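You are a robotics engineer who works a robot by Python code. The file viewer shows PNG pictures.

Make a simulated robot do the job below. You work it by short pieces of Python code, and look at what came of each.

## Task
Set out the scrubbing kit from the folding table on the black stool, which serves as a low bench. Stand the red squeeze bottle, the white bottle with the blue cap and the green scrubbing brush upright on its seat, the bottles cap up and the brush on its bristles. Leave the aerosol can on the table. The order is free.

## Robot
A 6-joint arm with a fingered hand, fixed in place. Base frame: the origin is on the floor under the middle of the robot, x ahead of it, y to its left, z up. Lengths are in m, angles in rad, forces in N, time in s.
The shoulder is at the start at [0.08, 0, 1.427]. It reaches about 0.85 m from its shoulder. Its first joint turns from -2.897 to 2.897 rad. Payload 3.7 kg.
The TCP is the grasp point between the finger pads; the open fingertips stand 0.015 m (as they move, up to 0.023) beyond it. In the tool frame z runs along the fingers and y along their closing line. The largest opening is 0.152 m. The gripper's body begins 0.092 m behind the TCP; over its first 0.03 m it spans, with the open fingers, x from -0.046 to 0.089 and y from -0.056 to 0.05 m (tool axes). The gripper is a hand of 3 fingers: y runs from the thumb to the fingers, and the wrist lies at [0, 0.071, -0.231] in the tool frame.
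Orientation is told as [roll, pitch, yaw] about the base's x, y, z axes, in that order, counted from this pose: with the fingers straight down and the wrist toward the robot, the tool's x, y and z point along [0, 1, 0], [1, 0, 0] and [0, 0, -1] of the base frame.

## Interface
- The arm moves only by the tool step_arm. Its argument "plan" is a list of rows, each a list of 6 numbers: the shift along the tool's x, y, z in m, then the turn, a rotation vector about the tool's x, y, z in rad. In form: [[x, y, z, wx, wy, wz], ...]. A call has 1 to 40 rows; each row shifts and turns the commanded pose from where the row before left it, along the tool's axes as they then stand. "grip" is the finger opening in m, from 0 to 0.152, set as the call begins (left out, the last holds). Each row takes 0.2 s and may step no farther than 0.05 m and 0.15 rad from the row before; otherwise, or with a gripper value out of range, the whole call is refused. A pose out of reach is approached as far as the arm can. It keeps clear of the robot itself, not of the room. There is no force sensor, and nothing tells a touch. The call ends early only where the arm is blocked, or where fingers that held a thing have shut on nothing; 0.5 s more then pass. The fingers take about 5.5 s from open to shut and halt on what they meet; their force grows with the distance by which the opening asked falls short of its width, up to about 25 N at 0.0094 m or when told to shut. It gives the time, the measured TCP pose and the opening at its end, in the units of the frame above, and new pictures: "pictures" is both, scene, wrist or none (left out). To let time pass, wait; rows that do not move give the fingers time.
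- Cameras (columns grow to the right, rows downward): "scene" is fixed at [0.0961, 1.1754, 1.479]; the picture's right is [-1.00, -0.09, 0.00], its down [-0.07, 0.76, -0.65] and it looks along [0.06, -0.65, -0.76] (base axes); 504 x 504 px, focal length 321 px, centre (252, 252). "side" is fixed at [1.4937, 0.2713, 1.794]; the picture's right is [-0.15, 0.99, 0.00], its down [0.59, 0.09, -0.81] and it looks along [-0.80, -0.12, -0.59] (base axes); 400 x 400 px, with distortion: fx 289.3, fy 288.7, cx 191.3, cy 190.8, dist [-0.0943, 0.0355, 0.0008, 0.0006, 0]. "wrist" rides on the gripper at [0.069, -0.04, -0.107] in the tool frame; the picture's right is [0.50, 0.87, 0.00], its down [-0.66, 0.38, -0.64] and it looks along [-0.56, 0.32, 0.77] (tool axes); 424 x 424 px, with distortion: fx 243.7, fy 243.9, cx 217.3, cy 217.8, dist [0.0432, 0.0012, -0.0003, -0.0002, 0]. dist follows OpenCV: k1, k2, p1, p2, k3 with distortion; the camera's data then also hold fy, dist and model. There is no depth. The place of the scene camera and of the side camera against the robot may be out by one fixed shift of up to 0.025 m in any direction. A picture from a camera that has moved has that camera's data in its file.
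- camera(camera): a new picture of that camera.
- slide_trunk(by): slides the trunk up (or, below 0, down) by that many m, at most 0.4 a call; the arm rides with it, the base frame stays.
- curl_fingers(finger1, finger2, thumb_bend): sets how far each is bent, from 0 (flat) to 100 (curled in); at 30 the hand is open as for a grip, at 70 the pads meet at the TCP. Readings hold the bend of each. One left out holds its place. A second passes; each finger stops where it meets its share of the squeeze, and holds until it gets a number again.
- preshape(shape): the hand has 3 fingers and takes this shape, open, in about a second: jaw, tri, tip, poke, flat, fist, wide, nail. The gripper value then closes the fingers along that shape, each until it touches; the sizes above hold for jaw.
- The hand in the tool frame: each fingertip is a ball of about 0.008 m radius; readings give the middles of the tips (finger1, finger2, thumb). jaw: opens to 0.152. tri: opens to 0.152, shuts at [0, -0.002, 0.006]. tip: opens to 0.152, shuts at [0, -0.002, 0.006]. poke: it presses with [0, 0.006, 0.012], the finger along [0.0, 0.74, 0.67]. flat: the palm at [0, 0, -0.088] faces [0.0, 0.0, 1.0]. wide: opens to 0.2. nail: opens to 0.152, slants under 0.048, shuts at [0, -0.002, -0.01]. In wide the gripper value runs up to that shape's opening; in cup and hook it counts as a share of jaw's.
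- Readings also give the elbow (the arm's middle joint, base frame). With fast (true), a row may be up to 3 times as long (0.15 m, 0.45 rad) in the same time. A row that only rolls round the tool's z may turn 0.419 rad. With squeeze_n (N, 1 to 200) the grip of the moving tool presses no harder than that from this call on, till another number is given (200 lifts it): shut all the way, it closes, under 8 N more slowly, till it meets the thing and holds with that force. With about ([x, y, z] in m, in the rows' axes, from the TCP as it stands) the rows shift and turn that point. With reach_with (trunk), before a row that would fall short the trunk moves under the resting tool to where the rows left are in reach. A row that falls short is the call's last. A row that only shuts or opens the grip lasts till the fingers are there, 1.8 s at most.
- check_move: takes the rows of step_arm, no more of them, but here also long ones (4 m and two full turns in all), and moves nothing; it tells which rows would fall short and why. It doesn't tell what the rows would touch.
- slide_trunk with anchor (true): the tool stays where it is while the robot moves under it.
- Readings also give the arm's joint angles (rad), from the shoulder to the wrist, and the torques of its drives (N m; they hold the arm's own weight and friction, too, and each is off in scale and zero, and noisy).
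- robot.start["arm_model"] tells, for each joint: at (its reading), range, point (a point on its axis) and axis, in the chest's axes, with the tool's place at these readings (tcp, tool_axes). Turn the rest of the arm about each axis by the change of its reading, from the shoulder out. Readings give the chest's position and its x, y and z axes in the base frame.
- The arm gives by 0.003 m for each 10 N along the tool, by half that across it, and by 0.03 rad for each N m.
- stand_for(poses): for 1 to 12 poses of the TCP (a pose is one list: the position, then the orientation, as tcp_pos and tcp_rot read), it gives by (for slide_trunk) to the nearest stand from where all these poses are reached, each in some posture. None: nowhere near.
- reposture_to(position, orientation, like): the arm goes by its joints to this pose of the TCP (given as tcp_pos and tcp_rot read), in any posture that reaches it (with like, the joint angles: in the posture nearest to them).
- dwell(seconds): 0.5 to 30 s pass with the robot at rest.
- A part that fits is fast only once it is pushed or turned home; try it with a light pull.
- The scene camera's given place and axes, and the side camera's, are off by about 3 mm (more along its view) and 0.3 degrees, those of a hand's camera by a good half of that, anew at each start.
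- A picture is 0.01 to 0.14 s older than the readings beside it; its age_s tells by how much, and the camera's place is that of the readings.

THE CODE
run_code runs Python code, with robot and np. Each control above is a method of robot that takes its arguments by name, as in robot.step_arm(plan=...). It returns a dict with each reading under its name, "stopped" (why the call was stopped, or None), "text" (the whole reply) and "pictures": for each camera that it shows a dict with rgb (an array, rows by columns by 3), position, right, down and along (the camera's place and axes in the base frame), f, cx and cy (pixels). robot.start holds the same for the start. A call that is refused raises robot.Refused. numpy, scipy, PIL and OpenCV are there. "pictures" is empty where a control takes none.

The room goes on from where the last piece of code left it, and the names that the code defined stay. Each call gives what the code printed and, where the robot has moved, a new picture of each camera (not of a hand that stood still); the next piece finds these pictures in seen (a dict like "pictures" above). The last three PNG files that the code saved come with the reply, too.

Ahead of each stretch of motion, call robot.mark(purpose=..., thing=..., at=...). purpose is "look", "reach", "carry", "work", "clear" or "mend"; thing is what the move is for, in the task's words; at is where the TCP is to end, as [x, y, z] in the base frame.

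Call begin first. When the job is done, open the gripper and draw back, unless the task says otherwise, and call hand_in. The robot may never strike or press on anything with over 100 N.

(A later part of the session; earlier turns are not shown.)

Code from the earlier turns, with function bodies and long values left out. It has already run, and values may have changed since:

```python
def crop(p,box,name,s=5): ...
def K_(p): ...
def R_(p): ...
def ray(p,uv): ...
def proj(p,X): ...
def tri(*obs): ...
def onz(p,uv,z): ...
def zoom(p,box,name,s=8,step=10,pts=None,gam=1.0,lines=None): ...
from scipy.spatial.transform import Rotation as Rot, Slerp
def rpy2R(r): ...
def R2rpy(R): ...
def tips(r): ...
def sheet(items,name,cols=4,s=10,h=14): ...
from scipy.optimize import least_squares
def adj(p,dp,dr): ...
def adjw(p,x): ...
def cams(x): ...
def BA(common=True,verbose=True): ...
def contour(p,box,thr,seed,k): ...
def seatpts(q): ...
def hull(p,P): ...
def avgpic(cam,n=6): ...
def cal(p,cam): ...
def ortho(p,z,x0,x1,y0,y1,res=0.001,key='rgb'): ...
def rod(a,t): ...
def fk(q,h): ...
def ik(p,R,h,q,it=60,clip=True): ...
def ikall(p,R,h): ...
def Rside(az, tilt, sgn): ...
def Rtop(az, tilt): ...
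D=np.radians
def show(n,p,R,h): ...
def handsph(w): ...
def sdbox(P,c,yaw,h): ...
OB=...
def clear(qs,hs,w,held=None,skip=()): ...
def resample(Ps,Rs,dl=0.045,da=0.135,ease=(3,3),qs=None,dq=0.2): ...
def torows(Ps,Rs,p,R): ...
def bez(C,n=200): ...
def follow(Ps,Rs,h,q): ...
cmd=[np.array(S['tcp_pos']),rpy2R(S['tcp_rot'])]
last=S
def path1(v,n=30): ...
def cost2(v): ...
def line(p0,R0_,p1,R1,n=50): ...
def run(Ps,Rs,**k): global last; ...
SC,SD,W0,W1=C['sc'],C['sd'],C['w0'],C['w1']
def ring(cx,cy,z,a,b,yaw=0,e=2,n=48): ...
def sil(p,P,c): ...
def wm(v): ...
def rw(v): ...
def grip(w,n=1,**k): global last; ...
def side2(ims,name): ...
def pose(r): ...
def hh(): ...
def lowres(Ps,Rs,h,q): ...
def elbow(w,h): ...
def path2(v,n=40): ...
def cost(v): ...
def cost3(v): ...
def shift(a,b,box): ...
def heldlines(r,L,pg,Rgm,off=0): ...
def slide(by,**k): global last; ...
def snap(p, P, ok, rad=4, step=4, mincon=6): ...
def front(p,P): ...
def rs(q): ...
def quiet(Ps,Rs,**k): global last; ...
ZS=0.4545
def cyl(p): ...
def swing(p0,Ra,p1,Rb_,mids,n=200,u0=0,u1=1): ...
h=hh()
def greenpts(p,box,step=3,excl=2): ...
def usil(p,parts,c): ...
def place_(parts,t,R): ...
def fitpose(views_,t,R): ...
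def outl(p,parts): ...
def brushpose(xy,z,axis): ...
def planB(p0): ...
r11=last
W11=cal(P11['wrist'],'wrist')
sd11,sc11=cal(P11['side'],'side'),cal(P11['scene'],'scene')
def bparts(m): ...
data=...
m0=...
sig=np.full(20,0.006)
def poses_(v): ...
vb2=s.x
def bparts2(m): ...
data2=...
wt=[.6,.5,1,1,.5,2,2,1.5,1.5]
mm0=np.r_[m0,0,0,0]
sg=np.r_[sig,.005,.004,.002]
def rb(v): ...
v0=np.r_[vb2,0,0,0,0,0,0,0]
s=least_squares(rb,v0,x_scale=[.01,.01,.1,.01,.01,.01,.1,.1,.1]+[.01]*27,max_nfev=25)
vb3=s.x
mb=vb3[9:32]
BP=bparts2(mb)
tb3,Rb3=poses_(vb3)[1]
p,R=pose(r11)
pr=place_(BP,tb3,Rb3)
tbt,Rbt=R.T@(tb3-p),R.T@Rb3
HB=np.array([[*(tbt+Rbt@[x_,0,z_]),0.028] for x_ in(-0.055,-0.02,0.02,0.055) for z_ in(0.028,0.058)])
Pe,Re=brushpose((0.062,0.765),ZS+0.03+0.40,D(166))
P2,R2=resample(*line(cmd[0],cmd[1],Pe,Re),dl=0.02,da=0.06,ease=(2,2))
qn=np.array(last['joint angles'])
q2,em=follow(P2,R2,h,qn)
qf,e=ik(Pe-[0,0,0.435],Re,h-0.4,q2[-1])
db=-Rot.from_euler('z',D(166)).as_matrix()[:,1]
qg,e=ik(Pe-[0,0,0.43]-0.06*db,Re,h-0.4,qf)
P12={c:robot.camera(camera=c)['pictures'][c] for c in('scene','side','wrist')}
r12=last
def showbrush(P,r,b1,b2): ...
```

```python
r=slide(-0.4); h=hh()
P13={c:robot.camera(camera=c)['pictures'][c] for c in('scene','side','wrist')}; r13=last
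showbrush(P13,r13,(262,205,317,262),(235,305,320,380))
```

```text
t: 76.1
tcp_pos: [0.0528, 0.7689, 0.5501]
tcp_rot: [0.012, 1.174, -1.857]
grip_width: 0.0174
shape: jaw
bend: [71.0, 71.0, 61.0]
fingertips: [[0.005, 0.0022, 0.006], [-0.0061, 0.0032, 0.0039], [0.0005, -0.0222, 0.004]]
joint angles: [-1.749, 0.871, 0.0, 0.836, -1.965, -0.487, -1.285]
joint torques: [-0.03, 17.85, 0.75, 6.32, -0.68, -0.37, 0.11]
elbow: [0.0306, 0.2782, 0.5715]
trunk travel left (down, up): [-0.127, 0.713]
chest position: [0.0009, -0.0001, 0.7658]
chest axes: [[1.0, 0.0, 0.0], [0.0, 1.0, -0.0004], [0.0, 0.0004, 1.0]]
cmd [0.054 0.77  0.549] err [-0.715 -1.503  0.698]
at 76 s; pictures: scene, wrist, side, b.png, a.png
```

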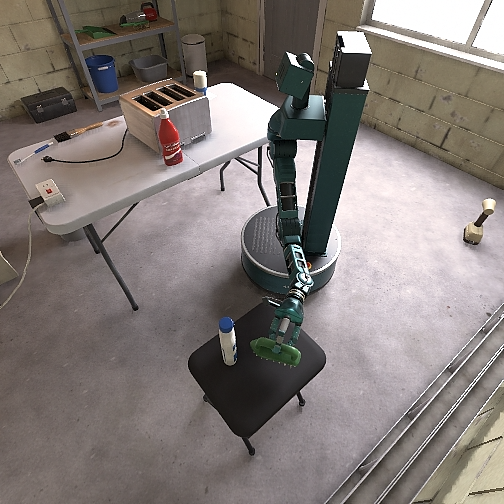

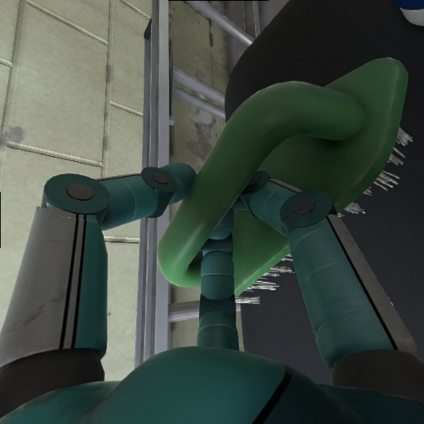

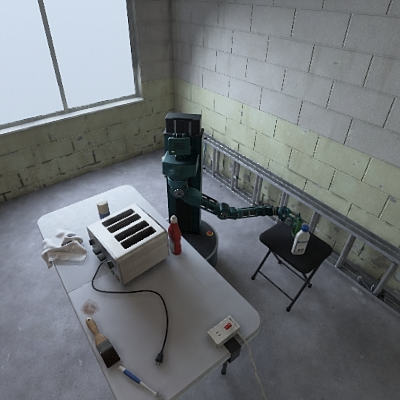

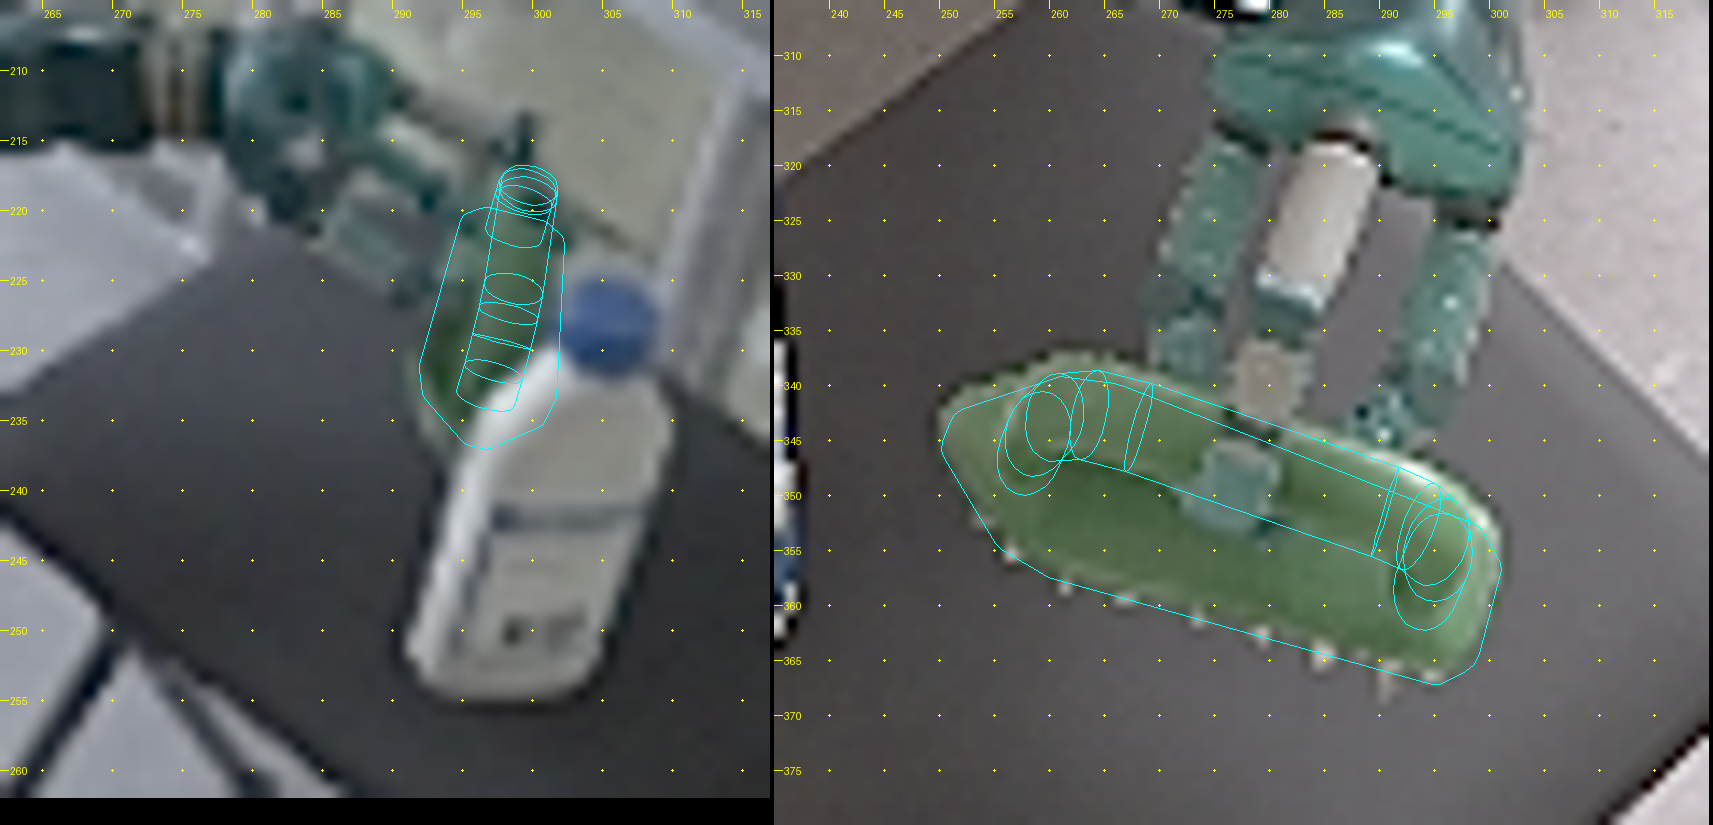

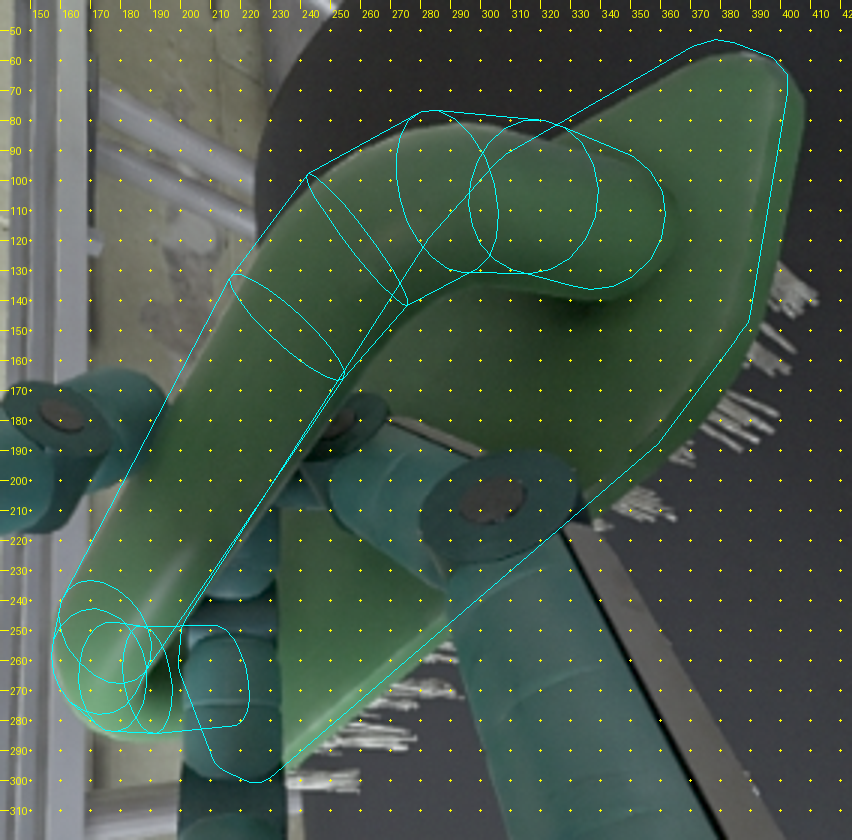

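```python
Rn=Rot.from_rotvec(cmd[1][:,0]*D(2)).as_matrix()@cmd[1]; print(Rn[:,2],cmd[1][:,2])
Pn=np.array([cmd[0][0]+0.002,cmd[0][1]+0.002,0.5225])
P2,R2=resample(*line(cmd[0],cmd[1],Pn,Rn),dl=0.011,ease=(2,3))
r=quiet(P2,R2,pictures='wrist');ref=r['pictures']['wrist'];t0=np.array(r['joint torques']);print(shift(P13['wrist'],ref,(365,120,415,200)))
if t0[1]>16.8:
  for i in range(4):
    r=quiet([cmd[0]-[0,0,0.003]],[cmd[1]],pictures='wrist')
    sh=shift(ref,r['pictures']['wrist'],(365,120,415,200));sh2=shift(ref,r['pictures']['wrist'],(240,262,285,306));print(sh,sh2)
    if r['stopped'] or r['joint torques'][1]<t0[1]-1.1 or max(map(abs,sh[:2]+sh2[:2]))>1: break
```

```text
[ 0.275  0.894 -0.354] [ 0.271  0.882 -0.386]
77.3 cmd z 0.5225 [0.0558, 0.7714, 0.5237] [0.005, 1.206, -1.861] [0.08, 18.61, 0.43, 6.13, -0.53, -0.76, 0.03] 0.0174
(0, 0, 0.84)
78.0 cmd z 0.5195 [0.054, 0.7712, 0.5197] [0.005, 1.206, -1.863] [0.0, 18.55, 0.64, 5.79, -0.72, -0.92, 0.07] 0.0174
(0, 0, 0.99) (0, 0, 0.95)
78.5 cmd z 0.5165 [0.055, 0.7731, 0.5163] [0.005, 1.206, -1.863] [-0.65, 18.5, 0.7, 5.85, -0.64, -0.88, 0.13] 0.0174
(0, 0, 0.95) (0, 0, 0.96)
79.0 cmd z 0.5135 [0.0538, 0.7712, 0.5164] [0.001, 1.211, -1.864] [-0.12, 16.11, 0.72, 4.33, -0.26, -0.4, 0.13] 0.0174
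(1, 0, 0.9) (1, 0, 0.89)
at 79 s; pictures: scene, wrist, side
```

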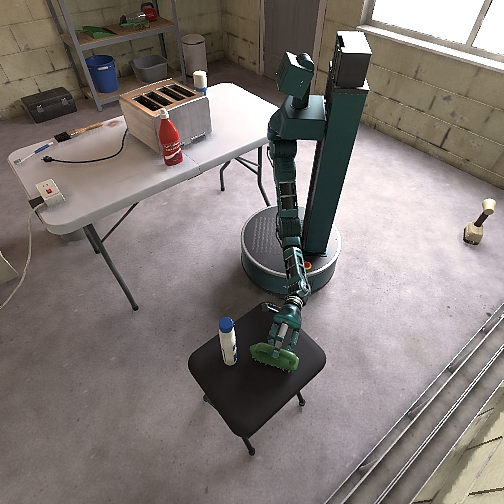

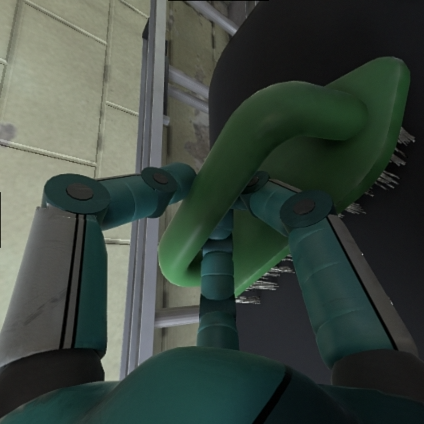

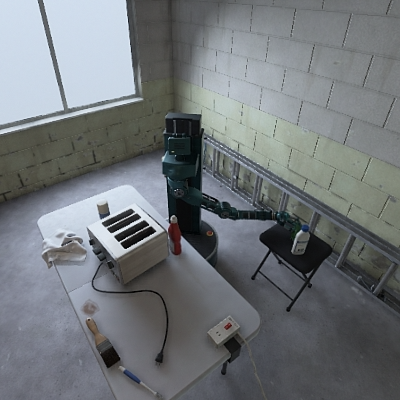

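```python
rBp=last
db=cmd[1][:,2]*[1,1,0];db/=np.linalg.norm(db)
robot.mark(purpose='clear',thing='green scrubbing brush',at=(cmd[0]-0.11*db+[0,0,0.1]).tolist())
r=robot.curl_fingers(finger1=62,finger2=62,thumb_bend=46);last=r;print(r['text'])
```

```text
t: 80.3
tcp_pos: [0.0559, 0.7704, 0.513]
tcp_rot: [0.005, 1.205, -1.859]
grip_width: 0.0508
shape: fingers
bend: [64.0, 63.0, 46.0]
fingertips: [[0.0168, 0.0101, 0.0049], [-0.0196, 0.0121, 0.0062], [0.0, -0.0535, 0.0052]]
joint angles: [-1.744, 0.908, 0.0, 0.59, -2.311, -0.613, -0.895]
joint torques: [0.02, 17.32, 0.62, 5.78, -0.47, -0.73, 0.09]
elbow: [0.0294, 0.2839, 0.5843]
trunk travel left (down, up): [-0.127, 0.713]
chest position: [0.0009, -0.0002, 0.7657]
chest axes: [[1.0, 0.0, 0.0], [0.0, 1.0, -0.0002], [0.0, 0.0002, 1.0]]
at 80 s; pictures: scene, wrist, side
```

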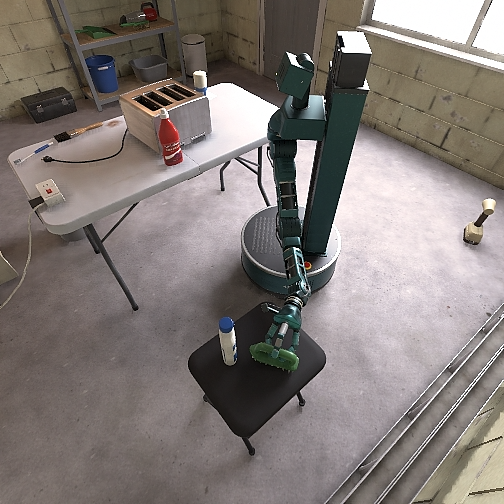

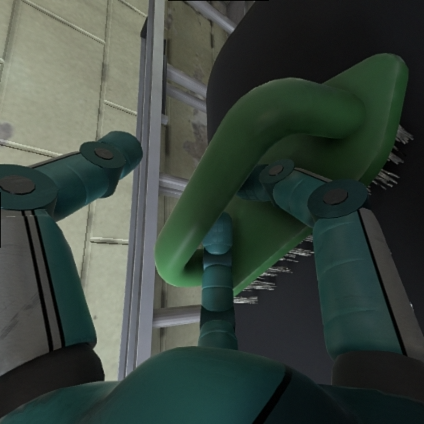

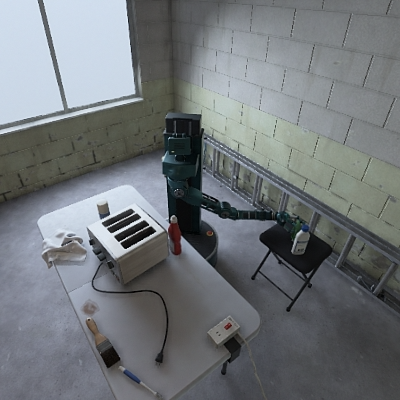

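```python
P14={k:dict(v) for k,v in seen.items()}
Pb=cmd[0]-0.07*db+[0,0,0.008]
Pl=list(bez([cmd[0],cmd[0]-0.05*db,Pb],50))
PA,RA=resample(Pl,[cmd[1]]*50,dl=0.022,ease=(3,2));qa,em=follow(PA,RA,h,np.array(last['joint angles']));print(em,qa[-1],PA)
robot.mark(purpose='clear',thing='green scrubbing brush',at=Pb.tolist())
r=run(PA,RA)
```

```text
9.134093747522232e-05 [-1.809  0.62   0.     1.196 -1.822 -0.517 -1.482] [[0.054 0.766 0.514]
 [0.05  0.753 0.514]
 [0.044 0.734 0.515]
 [0.038 0.715 0.519]
 [0.035 0.705 0.521]]
t: 81.7
tcp_pos: [0.0329, 0.7042, 0.521]
tcp_rot: [0.005, 1.205, -1.859]
grip_width: 0.0536
shape: fingers
bend: [62.0, 62.0, 46.0]
fingertips: [[0.0196, 0.0129, 0.0057], [-0.0198, 0.0114, 0.006], [0.0, -0.0535, 0.0052]]
joint angles: [-1.812, 0.611, 0.0, 1.21, -1.806, -0.517, -1.494]
joint torques: [-0.22, 15.1, 0.62, 5.25, -0.59, -0.13, 0.16]
elbow: [0.0272, 0.2224, 0.5091]
joints allow a turn about the tool's z of: [5.411, -0.349]
trunk travel left (down, up): [-0.127, 0.713]
chest position: [0.0009, -0.0003, 0.7657]
chest axes: [[1.0, 0.0, 0.0], [0.0, 1.0, -0.0002], [0.0, 0.0002, 1.0]]
err [-2.068 -1.287 -0.5  ] [-0.163  0.299  0.159]
at 82 s; pictures: scene, wrist, side
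```

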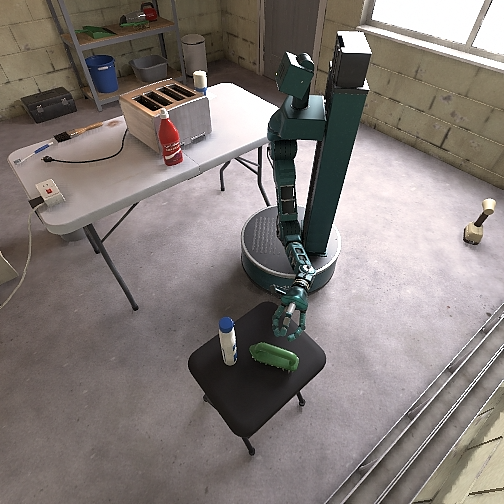

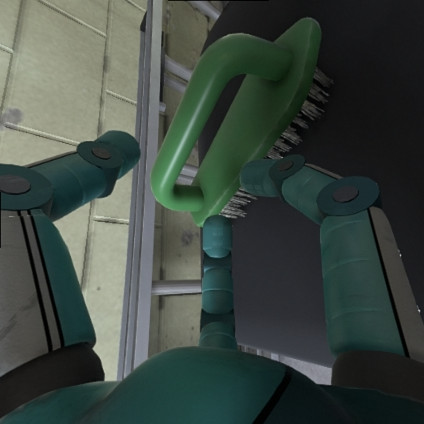

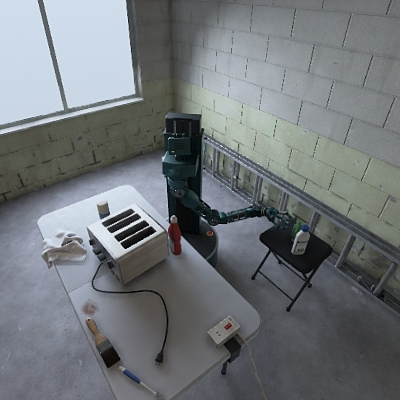

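```python
P15={k:dict(v) for k,v in seen.items()}; r15=last
p,R=pose(rBp);W15=cal(P15['wrist'],'wrist')
tbS,RbS=fitpose([(W15,greenpts(W15,(140,5,340,240),5))],p+R@tbt,R@Rbt);print(tbS,np.degrees(Rot.from_matrix(RbS).as_euler('xyz')),(tips(r15)-tbS)@RbS)
OB['brush']=([tbS[0],tbS[1],ZS+0.04],Rot.from_matrix(RbS).as_euler('xyz')[2],[0.08,0.03,0.042])
cr=np.array([0.5275,0.0614,0])
Lr=[ring(cr[0],cr[1],z,a,b,D(49.5)) for z,a,b in((0.714,.034,.02),(0.84,.039,.023),(0.902,.015,.015),(0.919,.015,.015),(0.936,.009,.009))]
side2([zoom(SC,(145,100,195,172),None,11,step=5,lines=Lr),zoom(SD,(160,205,190,262),None,14,step=5,lines=Lr,gam=.7),zoom(W0,(270,285,335,395),None,7,step=5,lines=Lr)],'a.png')
for az in(-15,-25,-35):
  for H in(1.25,1.3,1.35):
    print(az,H,[ik(cr+[0,0,z],Rtop(D(az),0),H,[0,.6,0,1.7,-.3,-1.7,-2.7])[0] for z in(0.91,0.985)])
for az in(70,76):
  for H in(0.88,0.92,0.96):
    print(az,H,[ik(np.array([0.113,0.655,z]),Rtop(D(az),0),H,[-1.5,1.2,0,.7,-.3,-1,-2.7]) for z in(0.645,)])
```

```text
fit [-1.674 -5.759  2.142] [-0.258  0.667 -1.521] 0.8715157823393866
[0.061 0.762 0.454] [ -2.375   0.394 164.552] [[-0.008  0.061  0.056]
 [ 0.031  0.059  0.057]
 [ 0.01   0.035  0.117]]
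-15 1.25 [array([-0.208,  0.487,  0.   ,  1.946, -0.302, -1.781, -2.836]), array([-0.208,  0.652,  0.   ,  2.006, -0.325, -1.996, -2.909])]
-15 1.3 [array([-0.208,  0.398,  0.   ,  1.871, -0.296, -1.625, -2.787]), array([-0.208,  0.538,  0.   ,  1.973, -0.308, -1.855, -2.86 ])]
-15 1.35 [array([-0.208,  0.331,  0.   ,  1.769, -0.297, -1.463, -2.738]), array([-0.208,  0.44 ,  0.   ,  1.912, -0.298, -1.704, -2.812])]
-25 1.25 [array([-0.234,  0.501,  0.   ,  1.917, -0.424, -1.814, -2.704]), array([-0.234,  0.664,  0.   ,  1.977, -0.459, -2.007, -2.805])]
-25 1.3 [array([-0.234,  0.415,  0.   ,  1.843, -0.413, -1.667, -2.638]), array([-0.234,  0.552,  0.   ,  1.944, -0.434, -1.885, -2.738])]
-25 1.35 [array([-0.234,  0.349,  0.   ,  1.741, -0.412, -1.513, -2.571]), array([-0.234,  0.456,  0.   ,  1.883, -0.418, -1.742, -2.671])]
-35 1.25 [array([-0.256,  0.52 ,  0.   ,  1.879, -0.537, -1.859, -2.574]), array([-0.257,  0.679,  0.   ,  1.939, -0.584, -2.007, -2.699])]
-35 1.3 [array([-0.256,  0.436,  0.   ,  1.805, -0.519, -1.722, -2.493]), array([-0.256,  0.569,  0.   ,  1.906, -0.55 , -1.924, -2.616])]
-35 1.35 [array([-0.256,  0.372,  0.   ,  1.703, -0.512, -1.577, -2.411]), array([-0.256,  0.476,  0.   ,  1.845, -0.526, -1.791, -2.533])]
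70 0.88 [(array([-1.556,  1.246,  0.   ,  0.731, -0.22 , -1.313, -2.825]), np.float64(4.229022007591795e-06))]
70 0.92 [(array([-1.556,  1.188,  0.   ,  0.708, -0.225, -1.234, -2.806]), np.float64(4.492536043253356e-06))]
70 0.96 [(array([-1.556,  1.15 ,  0.   ,  0.641, -0.235, -1.132, -2.78 ]), np.float64(1.2814781007061811e-05))]
76 0.88 [(array([-1.544,  1.234,  0.   ,  0.758, -0.144, -1.309, -2.937]), np.float64(6.8195591767330876e-06))]
76 0.92 [(array([-1.544,  1.176,  0.   ,  0.736, -0.148, -1.229, -2.924]), np.float64(9.274275736459345e-06))]
76 0.96 [(array([-1.544,  1.135,  0.   ,  0.673, -0.154, -1.127, -2.908]), np.float64(1.776034687628694e-05))]
at 82 s; pictures: a.png
```

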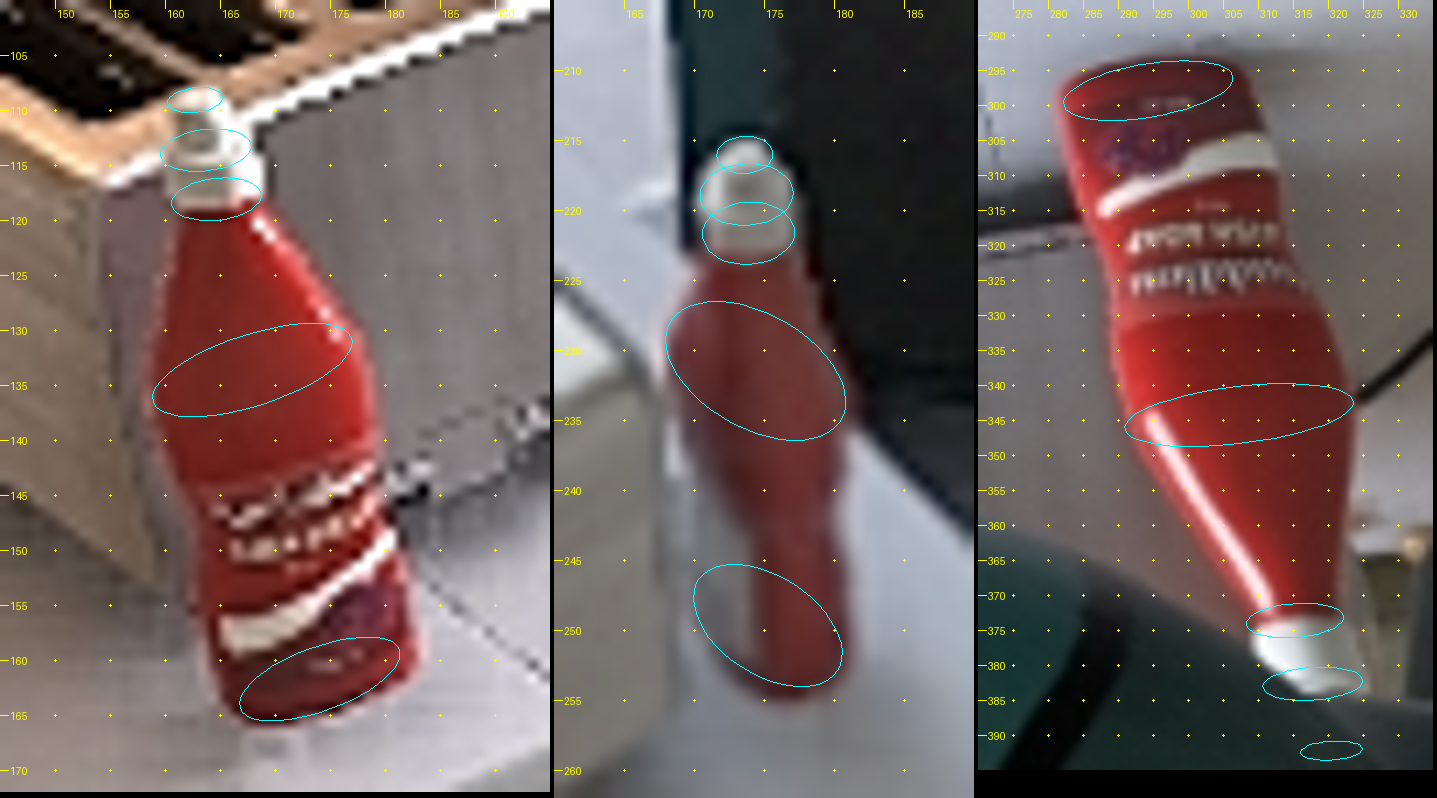

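```python
cr=np.array([0.526,0.0625,0]);Rr=Rtop(D(-24),0);Ppr=cr+[0,0,0.975];Pgr=cr+[0,0,0.912]
up=0.545
def planR(p0):
    Pl,Rl=swing(p0,cmd[1],Ppr,Rr,[[D(70),0.58,1.06],[D(35),0.47,1.04],[D(9),0.45,1.02]],u0=0,u1=0.9)
    return Pl,Rl
Pl,Rl=planR(cmd[0]+[0,0,up]);qn=np.array(last['joint angles']);Q,em=follow(Pl,Rl,h+up,qn)
PB,RB=resample(Pl,Rl,dl=0.048,qs=Q,ease=(3,4));qb,em=follow(PB,RB,h+up,qn);cl=clear(qb,h+up,0.08);print(len(PB),em,cl)
for P,q in list(zip(PB,qb))[::2]:print(P,q)
if em<1e-3 and min(v[0] for v in cl.values())>0.015 and qb[:,5].min()>-1.98 and qb[:,6].min()>-2.95:
    robot.mark(purpose='reach',thing='red squeeze bottle',at=Pgr.tolist())
    r=slide(0.4);r=slide(up-0.4);h=hh()
    ck=robot.check_move(plan=torows(PB,RB,*cmd))['text'];print(ck)
    if ck.startswith('every row'): r=run(PB,RB,grip=0.08)
```

```text
22 0.00019869663809199937 {('hand', 'toaster'): (0.057, 21), ('hand', 'red'): (0.016, 21), ('arm', 'column'): (0.054, 0)}
[0.049 0.7   1.066] [-1.792  0.602  0.     1.238 -1.76  -0.515 -1.548]
[0.119 0.669 1.064] [-1.703  0.52   0.     1.434 -1.456 -0.542 -1.868]
[0.201 0.622 1.062] [-1.586  0.442  0.     1.634 -1.174 -0.635 -2.169]
[0.276 0.564 1.058] [-1.461  0.386  0.     1.803 -0.982 -0.77  -2.377]
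[0.344 0.498 1.054] [-1.322  0.353  0.     1.943 -0.853 -0.934 -2.522]
[0.402 0.424 1.05 ] [-1.165  0.346  0.     2.052 -0.76  -1.117 -2.627]
[0.451 0.343 1.044] [-0.985  0.366  0.     2.124 -0.687 -1.316 -2.705]
[0.488 0.257 1.037] [-0.777  0.413  0.     2.152 -0.621 -1.52  -2.759]
[0.512 0.173 1.027] [-0.559  0.473  0.     2.125 -0.555 -1.705 -2.784]
[0.523 0.102 1.011] [-0.351  0.533  0.     2.028 -0.473 -1.849 -2.773]
[0.526 0.067 0.986] [-0.245  0.53   0.     1.943 -0.421 -1.86  -2.737]
t: 87.0
tcp_pos: [0.0334, 0.7029, 0.921]
tcp_rot: [0.005, 1.205, -1.859]
grip_width: 0.0536
shape: fingers
bend: [62.0, 62.0, 46.0]
fingertips: [[0.0196, 0.0129, 0.0057], [-0.0198, 0.0114, 0.006], [0.0, -0.0535, 0.0052]]
joint angles: [-1.812, 0.611, 0.0, 1.208, -1.81, -0.518, -1.491]
joint torques: [0.17, 14.41, 0.7, 5.1, -0.51, 0.01, 0.08]
elbow: [0.0247, 0.2177, 0.908]
trunk travel left (down, up): [-0.527, 0.313]
chest position: [-0.0001, -0.0001, 1.1678]
chest axes: [[1.0, 0.0, 0.0], [0.0, 1.0, -0.0001], [0.0, 0.0001, 1.0]]
cmd [0.035 0.705 0.921] err [-1.568 -2.587 -0.5  ]
t: 89.4
tcp_pos: [0.034, 0.7028, 1.0655]
tcp_rot: [0.005, 1.205, -1.859]
grip_width: 0.0536
shape: fingers
bend: [62.0, 62.0, 46.0]
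fingertips: [[0.0196, 0.0129, 0.0057], [-0.0198, 0.0114, 0.006], [0.0, -0.0535, 0.0052]]
joint angles: [-1.812, 0.611, 0.0, 1.206, -1.812, -0.518, -1.489]
joint torques: [0.17, 14.94, 0.53, 5.71, -0.43, -0.01, 0.03]
elbow: [0.0255, 0.2177, 1.054]
trunk travel left (down, up): [-0.672, 0.168]
chest position: [0.0006, -0.0005, 1.3107]
chest axes: [[1.0, 0.0, 0.0], [0.0, 1.0, -0.0003], [0.0, 0.0003, 1.0]]
cmd [0.035 0.705 1.067] err [-0.968 -2.687 -1.   ]
every row is in reach
fingertips at the last pose, as now bent (base frame): [[0.508, 0.048, 0.969], [0.524, 0.085, 0.969], [0.576, 0.04, 0.969]]
t: 94.3
tcp_pos: [0.526, 0.0598, 0.9749]
tcp_rot: [-0.001, 0.001, 2.728]
grip_width: 0.0794
shape: jaw
bend: [49.0, 49.0, 49.0]
fingertips: [[0.0408, 0.0242, 0.0059], [-0.0408, 0.0243, 0.0066], [-0.0004, -0.0486, 0.0058]]
joint angles: [-0.23, 0.504, 0.0, 1.929, -0.41, -1.822, -2.726]
joint torques: [-0.09, 12.24, 0.6, 4.19, -0.13, 0.46, 0.1]
elbow: [0.2706, 0.0491, 1.03]
joints allow a turn about the tool's z of: [0.524, -0.349]
trunk travel left (down, up): [-0.672, 0.168]
chest position: [0.0006, -0.0007, 1.3108]
chest axes: [[1.0, 0.0, 0.0], [0.0, 1.0, -0.0001], [0.0, 0.0001, 1.0]]
err [ 0.  -2.7 -0.1] [ 0.029 -0.076  0.303]
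at 94 s; pictures: scene, wrist, side
```

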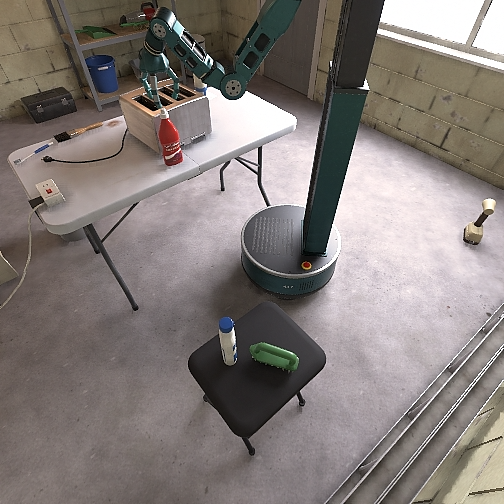

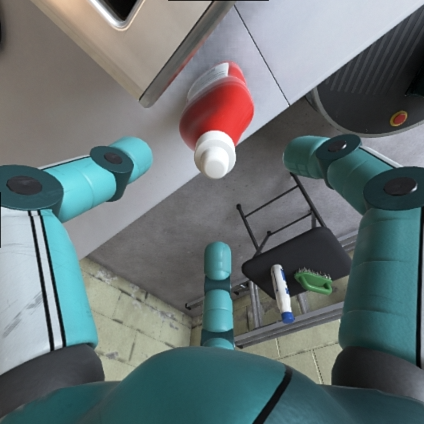

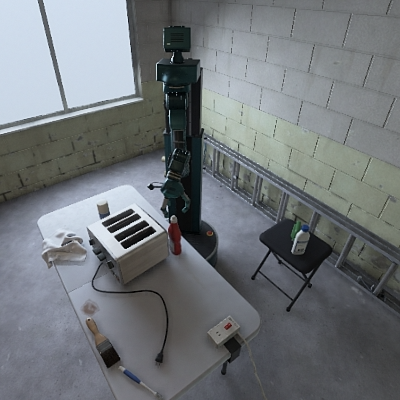

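```python
P16={k:dict(v) for k,v in seen.items()}; r16=last; W16=cal(P16['wrist'],'wrist')
Lr=[ring(cr[0],cr[1],z,a,b,D(49.5)) for z,a,b in((0.714,.036,.021),(0.84,.04,.023),(0.905,.015,.015),(0.921,.015,.015),(0.936,.009,.009))]
side2([zoom(W16,(170,50,265,190),None,7,step=10,lines=Lr,gam=1.3),zoom(W16,(185,120,245,190),None,14,step=5,gam=1.6)],'a.png')
side2([zoom(cal(P16['scene'],'scene'),(135,70,195,130),None,13,step=5,pts=tips(r16)),zoom(cal(P16['side'],'side'),(150,185,200,240),None,14,step=5,pts=tips(r16),gam=.6)],'b.png')
p,R=pose(r16);print(R.T@(P16['wrist']['position']-p))
```

```text
[ 0.068 -0.04  -0.106]
at 94 s; pictures: a.png, b.png
```

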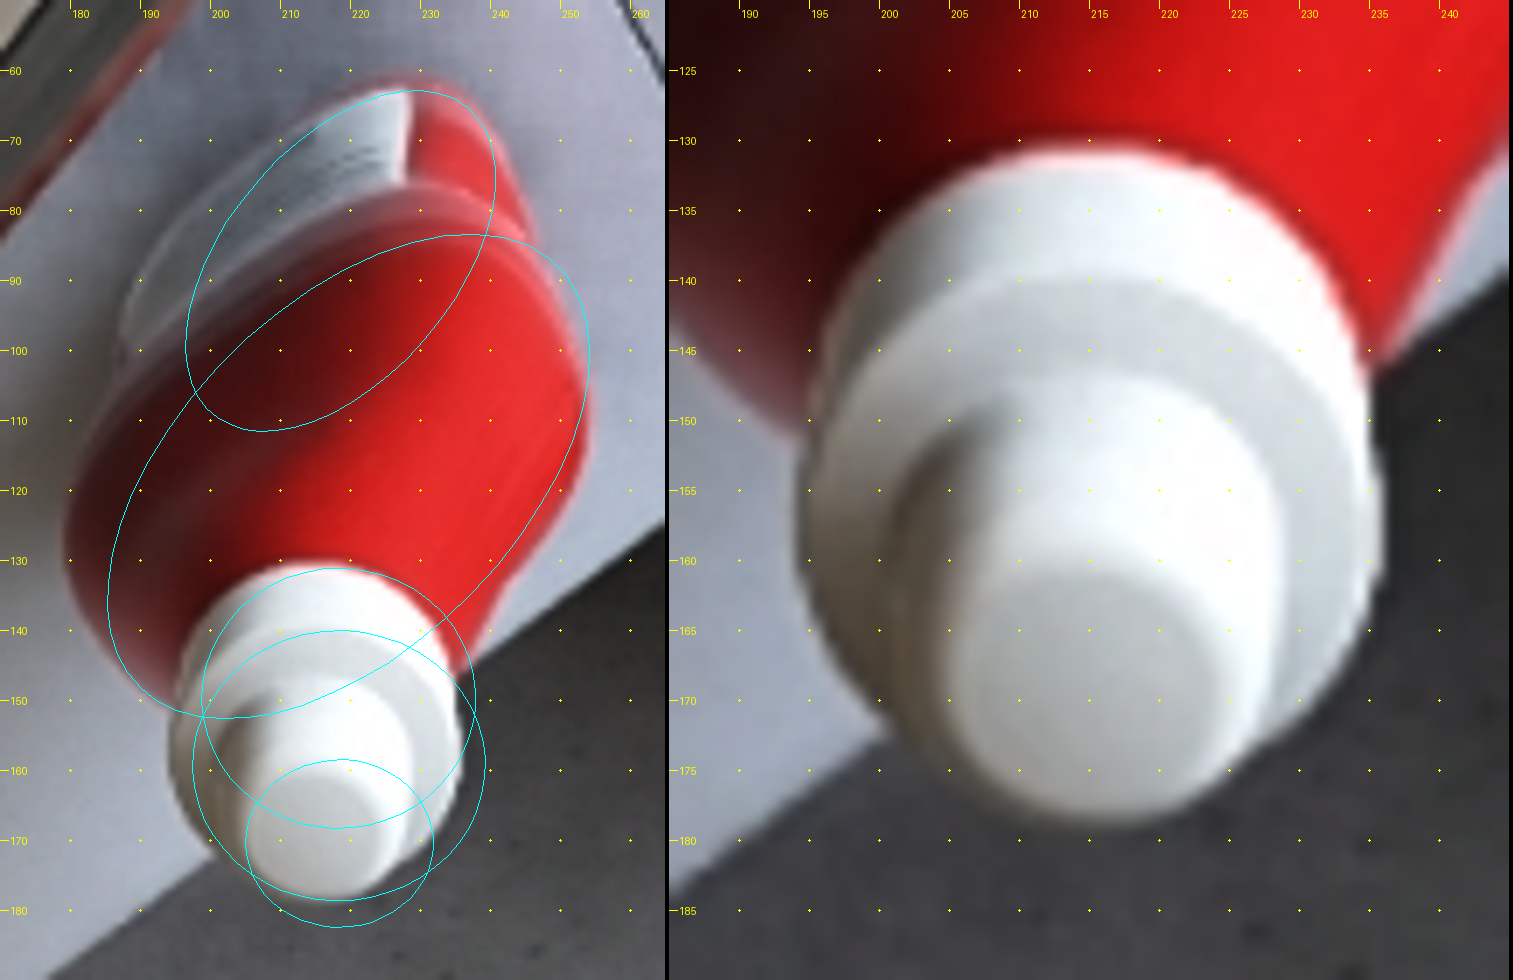

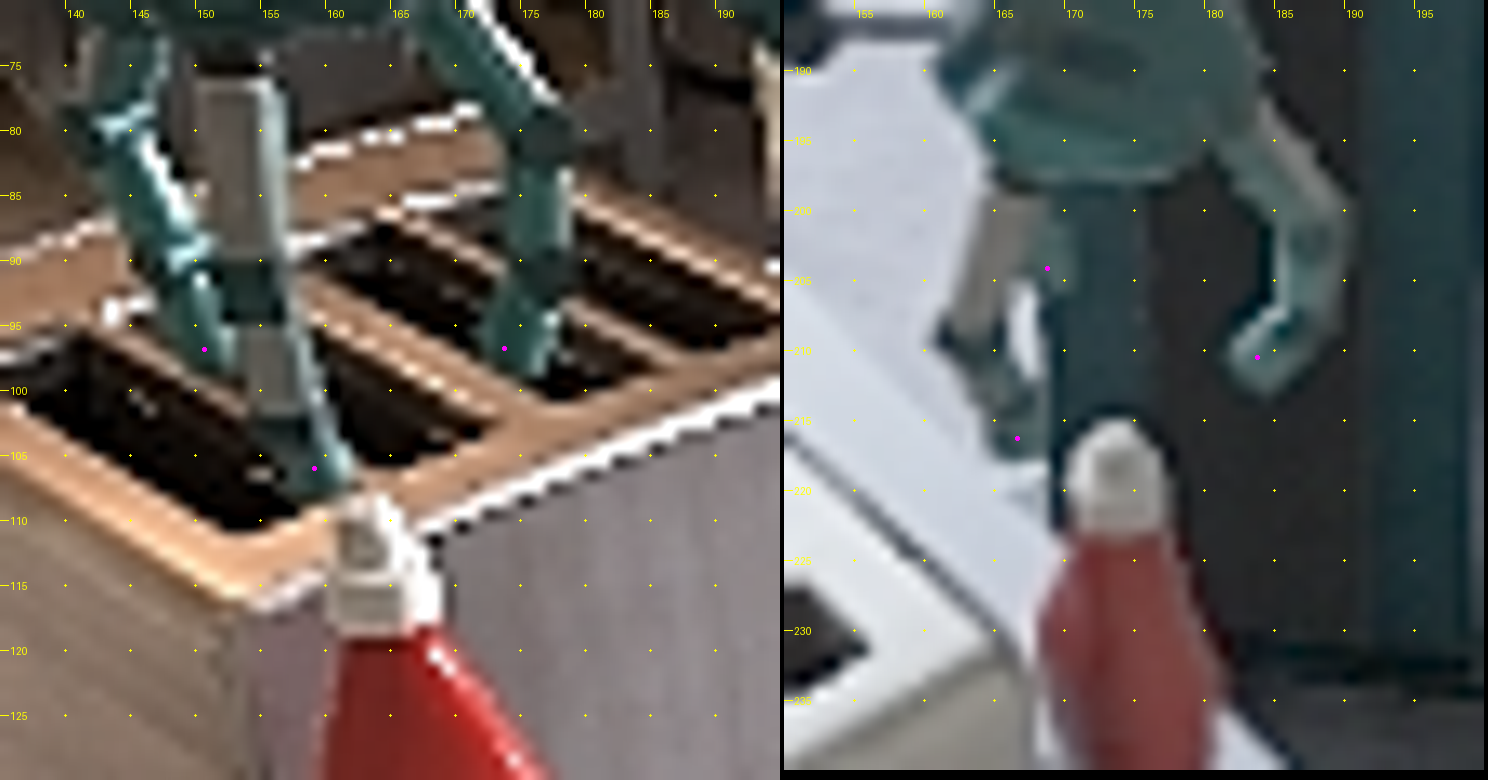

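```python
Xt,e=tri((W16,(215,169.7)),(SC,(162.8,109)),(SD,(173.7,216.2)));print(Xt,e,onz(W16,(214.8,158),0.921))
Xc=onz(W16,(214.8,158),0.921)
camn=p+R@[0.069,-0.04,-0.107]
rel=Xc-P16['wrist']['position']+camn-p; print('cap rel. to tcp',rel)
Pgr=np.r_[cmd[0][:2]+rel[:2]+[0,-0.0005],0.913]
P2,R2=resample(*line(cmd[0],cmd[1],Pgr,Rr),dl=0.02,ease=(2,3))
robot.mark(purpose='reach',thing='red squeeze bottle',at=Pgr.tolist())
r=run(P2,R2,grip=0.058)
P17={c:robot.camera(camera=c)['pictures'][c] for c in('scene','side','wrist')}; r17=last; W17=cal(P17['wrist'],'wrist')
Lr=[ring(Xc[0],Xc[1],z,a,b,D(49.5)) for z,a,b in((0.714,.036,.021),(0.905,.015,.015),(0.921,.015,.015),(0.936,.007,.007))]
zoom(W17,(120,60,320,270),'a.png',5,step=10,lines=Lr,pts=np.vstack([tips(r17),tips(r17).mean(0)]),gam=1.3)
side2([zoom(cal(P17['scene'],'scene'),(135,80,195,140),None,13,step=5,pts=tips(r17)),zoom(cal(P17['side'],'side'),(150,190,200,245),None,14,step=5,pts=tips(r17),gam=.6)],'b.png')
```

```text
[0.528 0.062 0.936] [0.0005, 0.0008, 0.0004] [0.529 0.061 0.921]
cap rel. to tcp [ 0.002  0.    -0.053]
t: 95.7
tcp_pos: [0.5283, 0.0611, 0.9134]
tcp_rot: [-0.001, -0.001, 2.728]
grip_width: 0.0568
shape: jaw
bend: [55.0, 55.0, 55.0]
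fingertips: [[0.0323, 0.018, 0.0061], [-0.032, 0.0191, 0.0057], [0.0, -0.0371, 0.0064]]
joint angles: [-0.23, 0.403, 0.0, 1.826, -0.398, -1.635, -2.646]
joint torques: [0.25, 11.3, 0.62, 4.14, -0.19, 0.63, 0.14]
elbow: [0.2426, 0.0387, 1.0112]
joints allow a turn about the tool's z of: [0.873, -0.349]
trunk travel left (down, up): [-0.672, 0.168]
chest position: [0.0007, -0.0009, 1.3108]
chest axes: [[1.0, 0.0, -0.0001], [0.0, 1.0, 0.0], [0.0001, 0.0, 1.0]]
err [ 0.245 -1.187  0.4  ] [0.076 0.029 0.303]
at 96 s; pictures: scene, wrist, side, a.png, b.png
```

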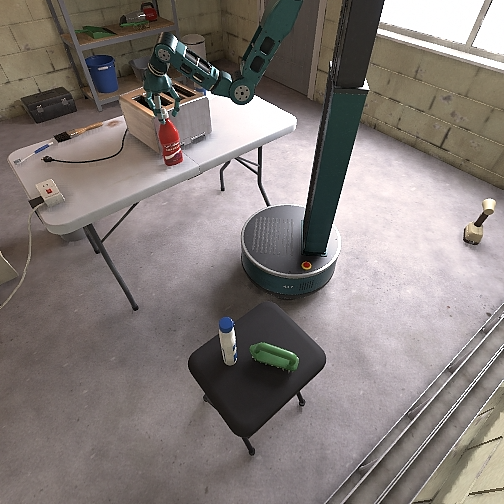

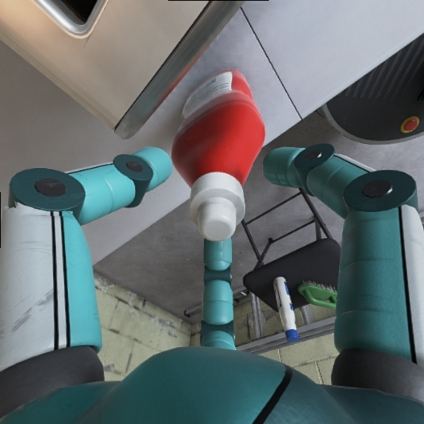

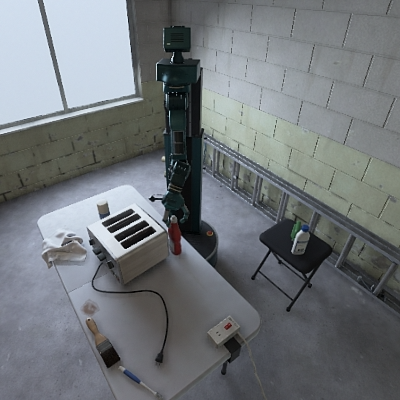

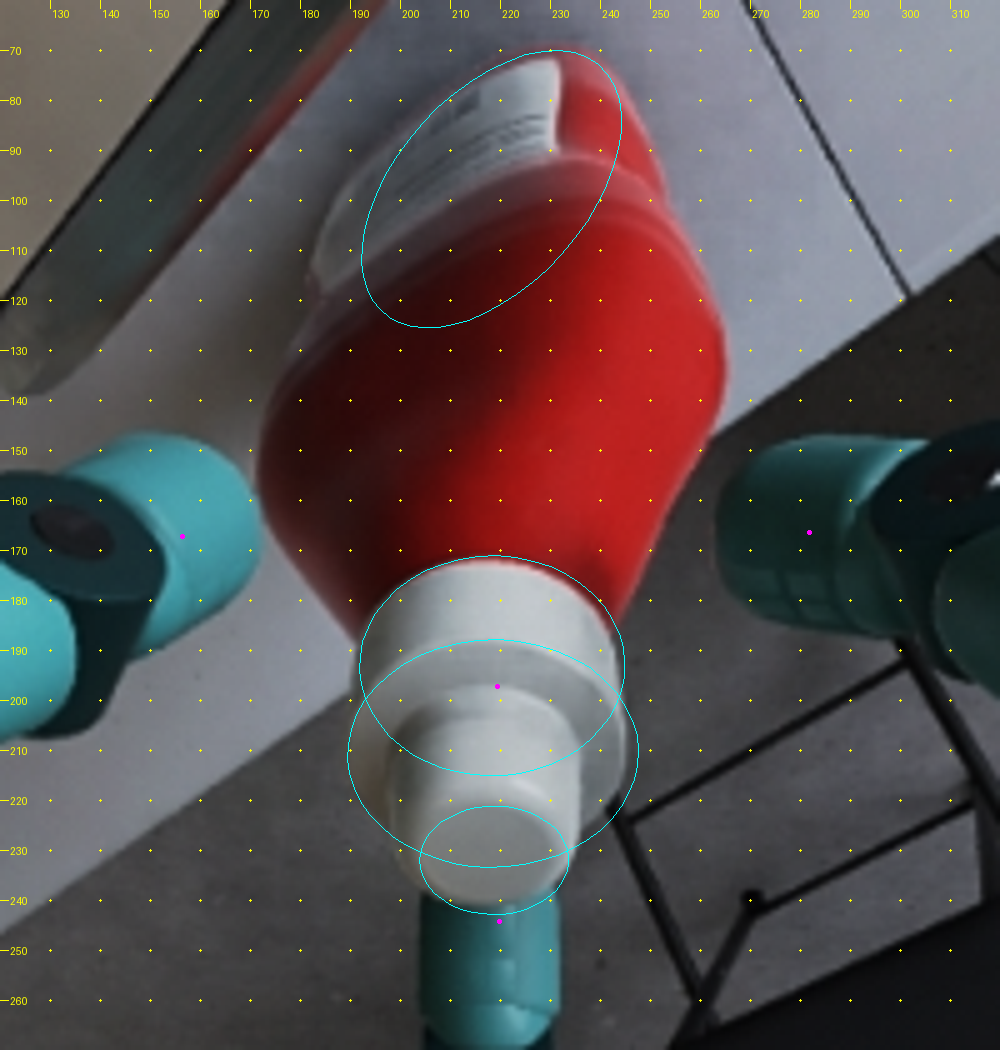

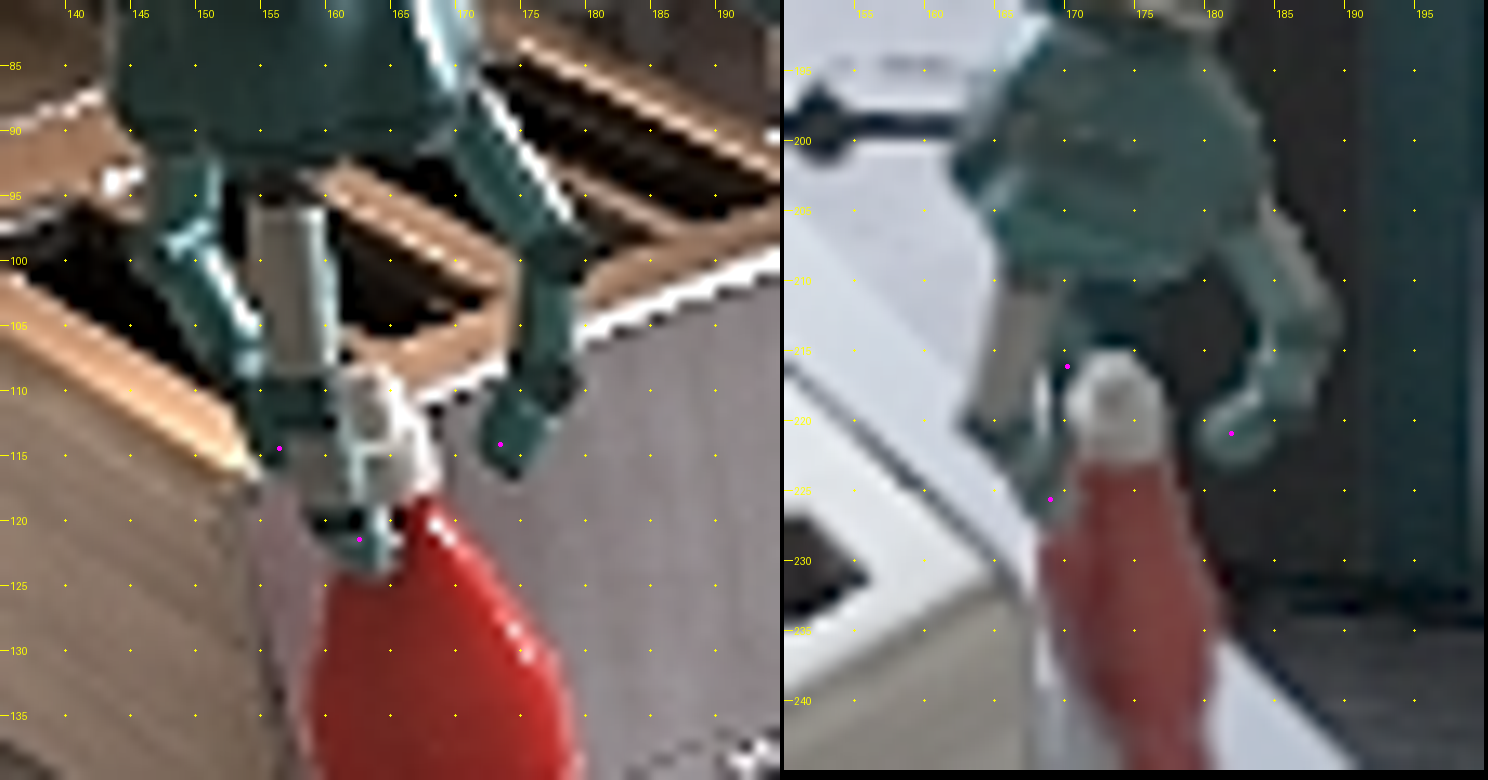

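```python
r=grip(0.0,2,squeeze_n=20)
P18={c:robot.camera(camera=c)['pictures'][c] for c in('scene','side','wrist')}; r18=last; W18=cal(P18['wrist'],'wrist')
zoom(W18,(120,60,320,270),'a.png',5,step=10,lines=Lr,pts=tips(r18),gam=1.0)
```

```text
t: 98.5
tcp_pos: [0.5279, 0.0608, 0.9131]
tcp_rot: [-0.001, -0.001, 2.728]
grip_width: 0.0165
shape: jaw
bend: [71.0, 66.0, 66.0]
fingertips: [[0.0082, 0.004, 0.0035], [-0.0148, 0.0082, 0.0054], [0.0007, -0.0132, 0.0046]]
joint angles: [-0.23, 0.403, 0.0, 1.826, -0.398, -1.634, -2.644]
joint torques: [0.03, 12.31, 0.69, 5.2, -0.27, 0.67, 0.11]
elbow: [0.2426, 0.0387, 1.0112]
joints allow a turn about the tool's z of: [0.873, -0.349]
trunk travel left (down, up): [-0.672, 0.168]
chest position: [0.0007, -0.0009, 1.3107]
chest axes: [[1.0, 0.0, -0.0001], [0.0, 1.0, 0.0], [0.0001, 0.0, 1.0]]
at 100 s; pictures: scene, wrist, side, a.png
```

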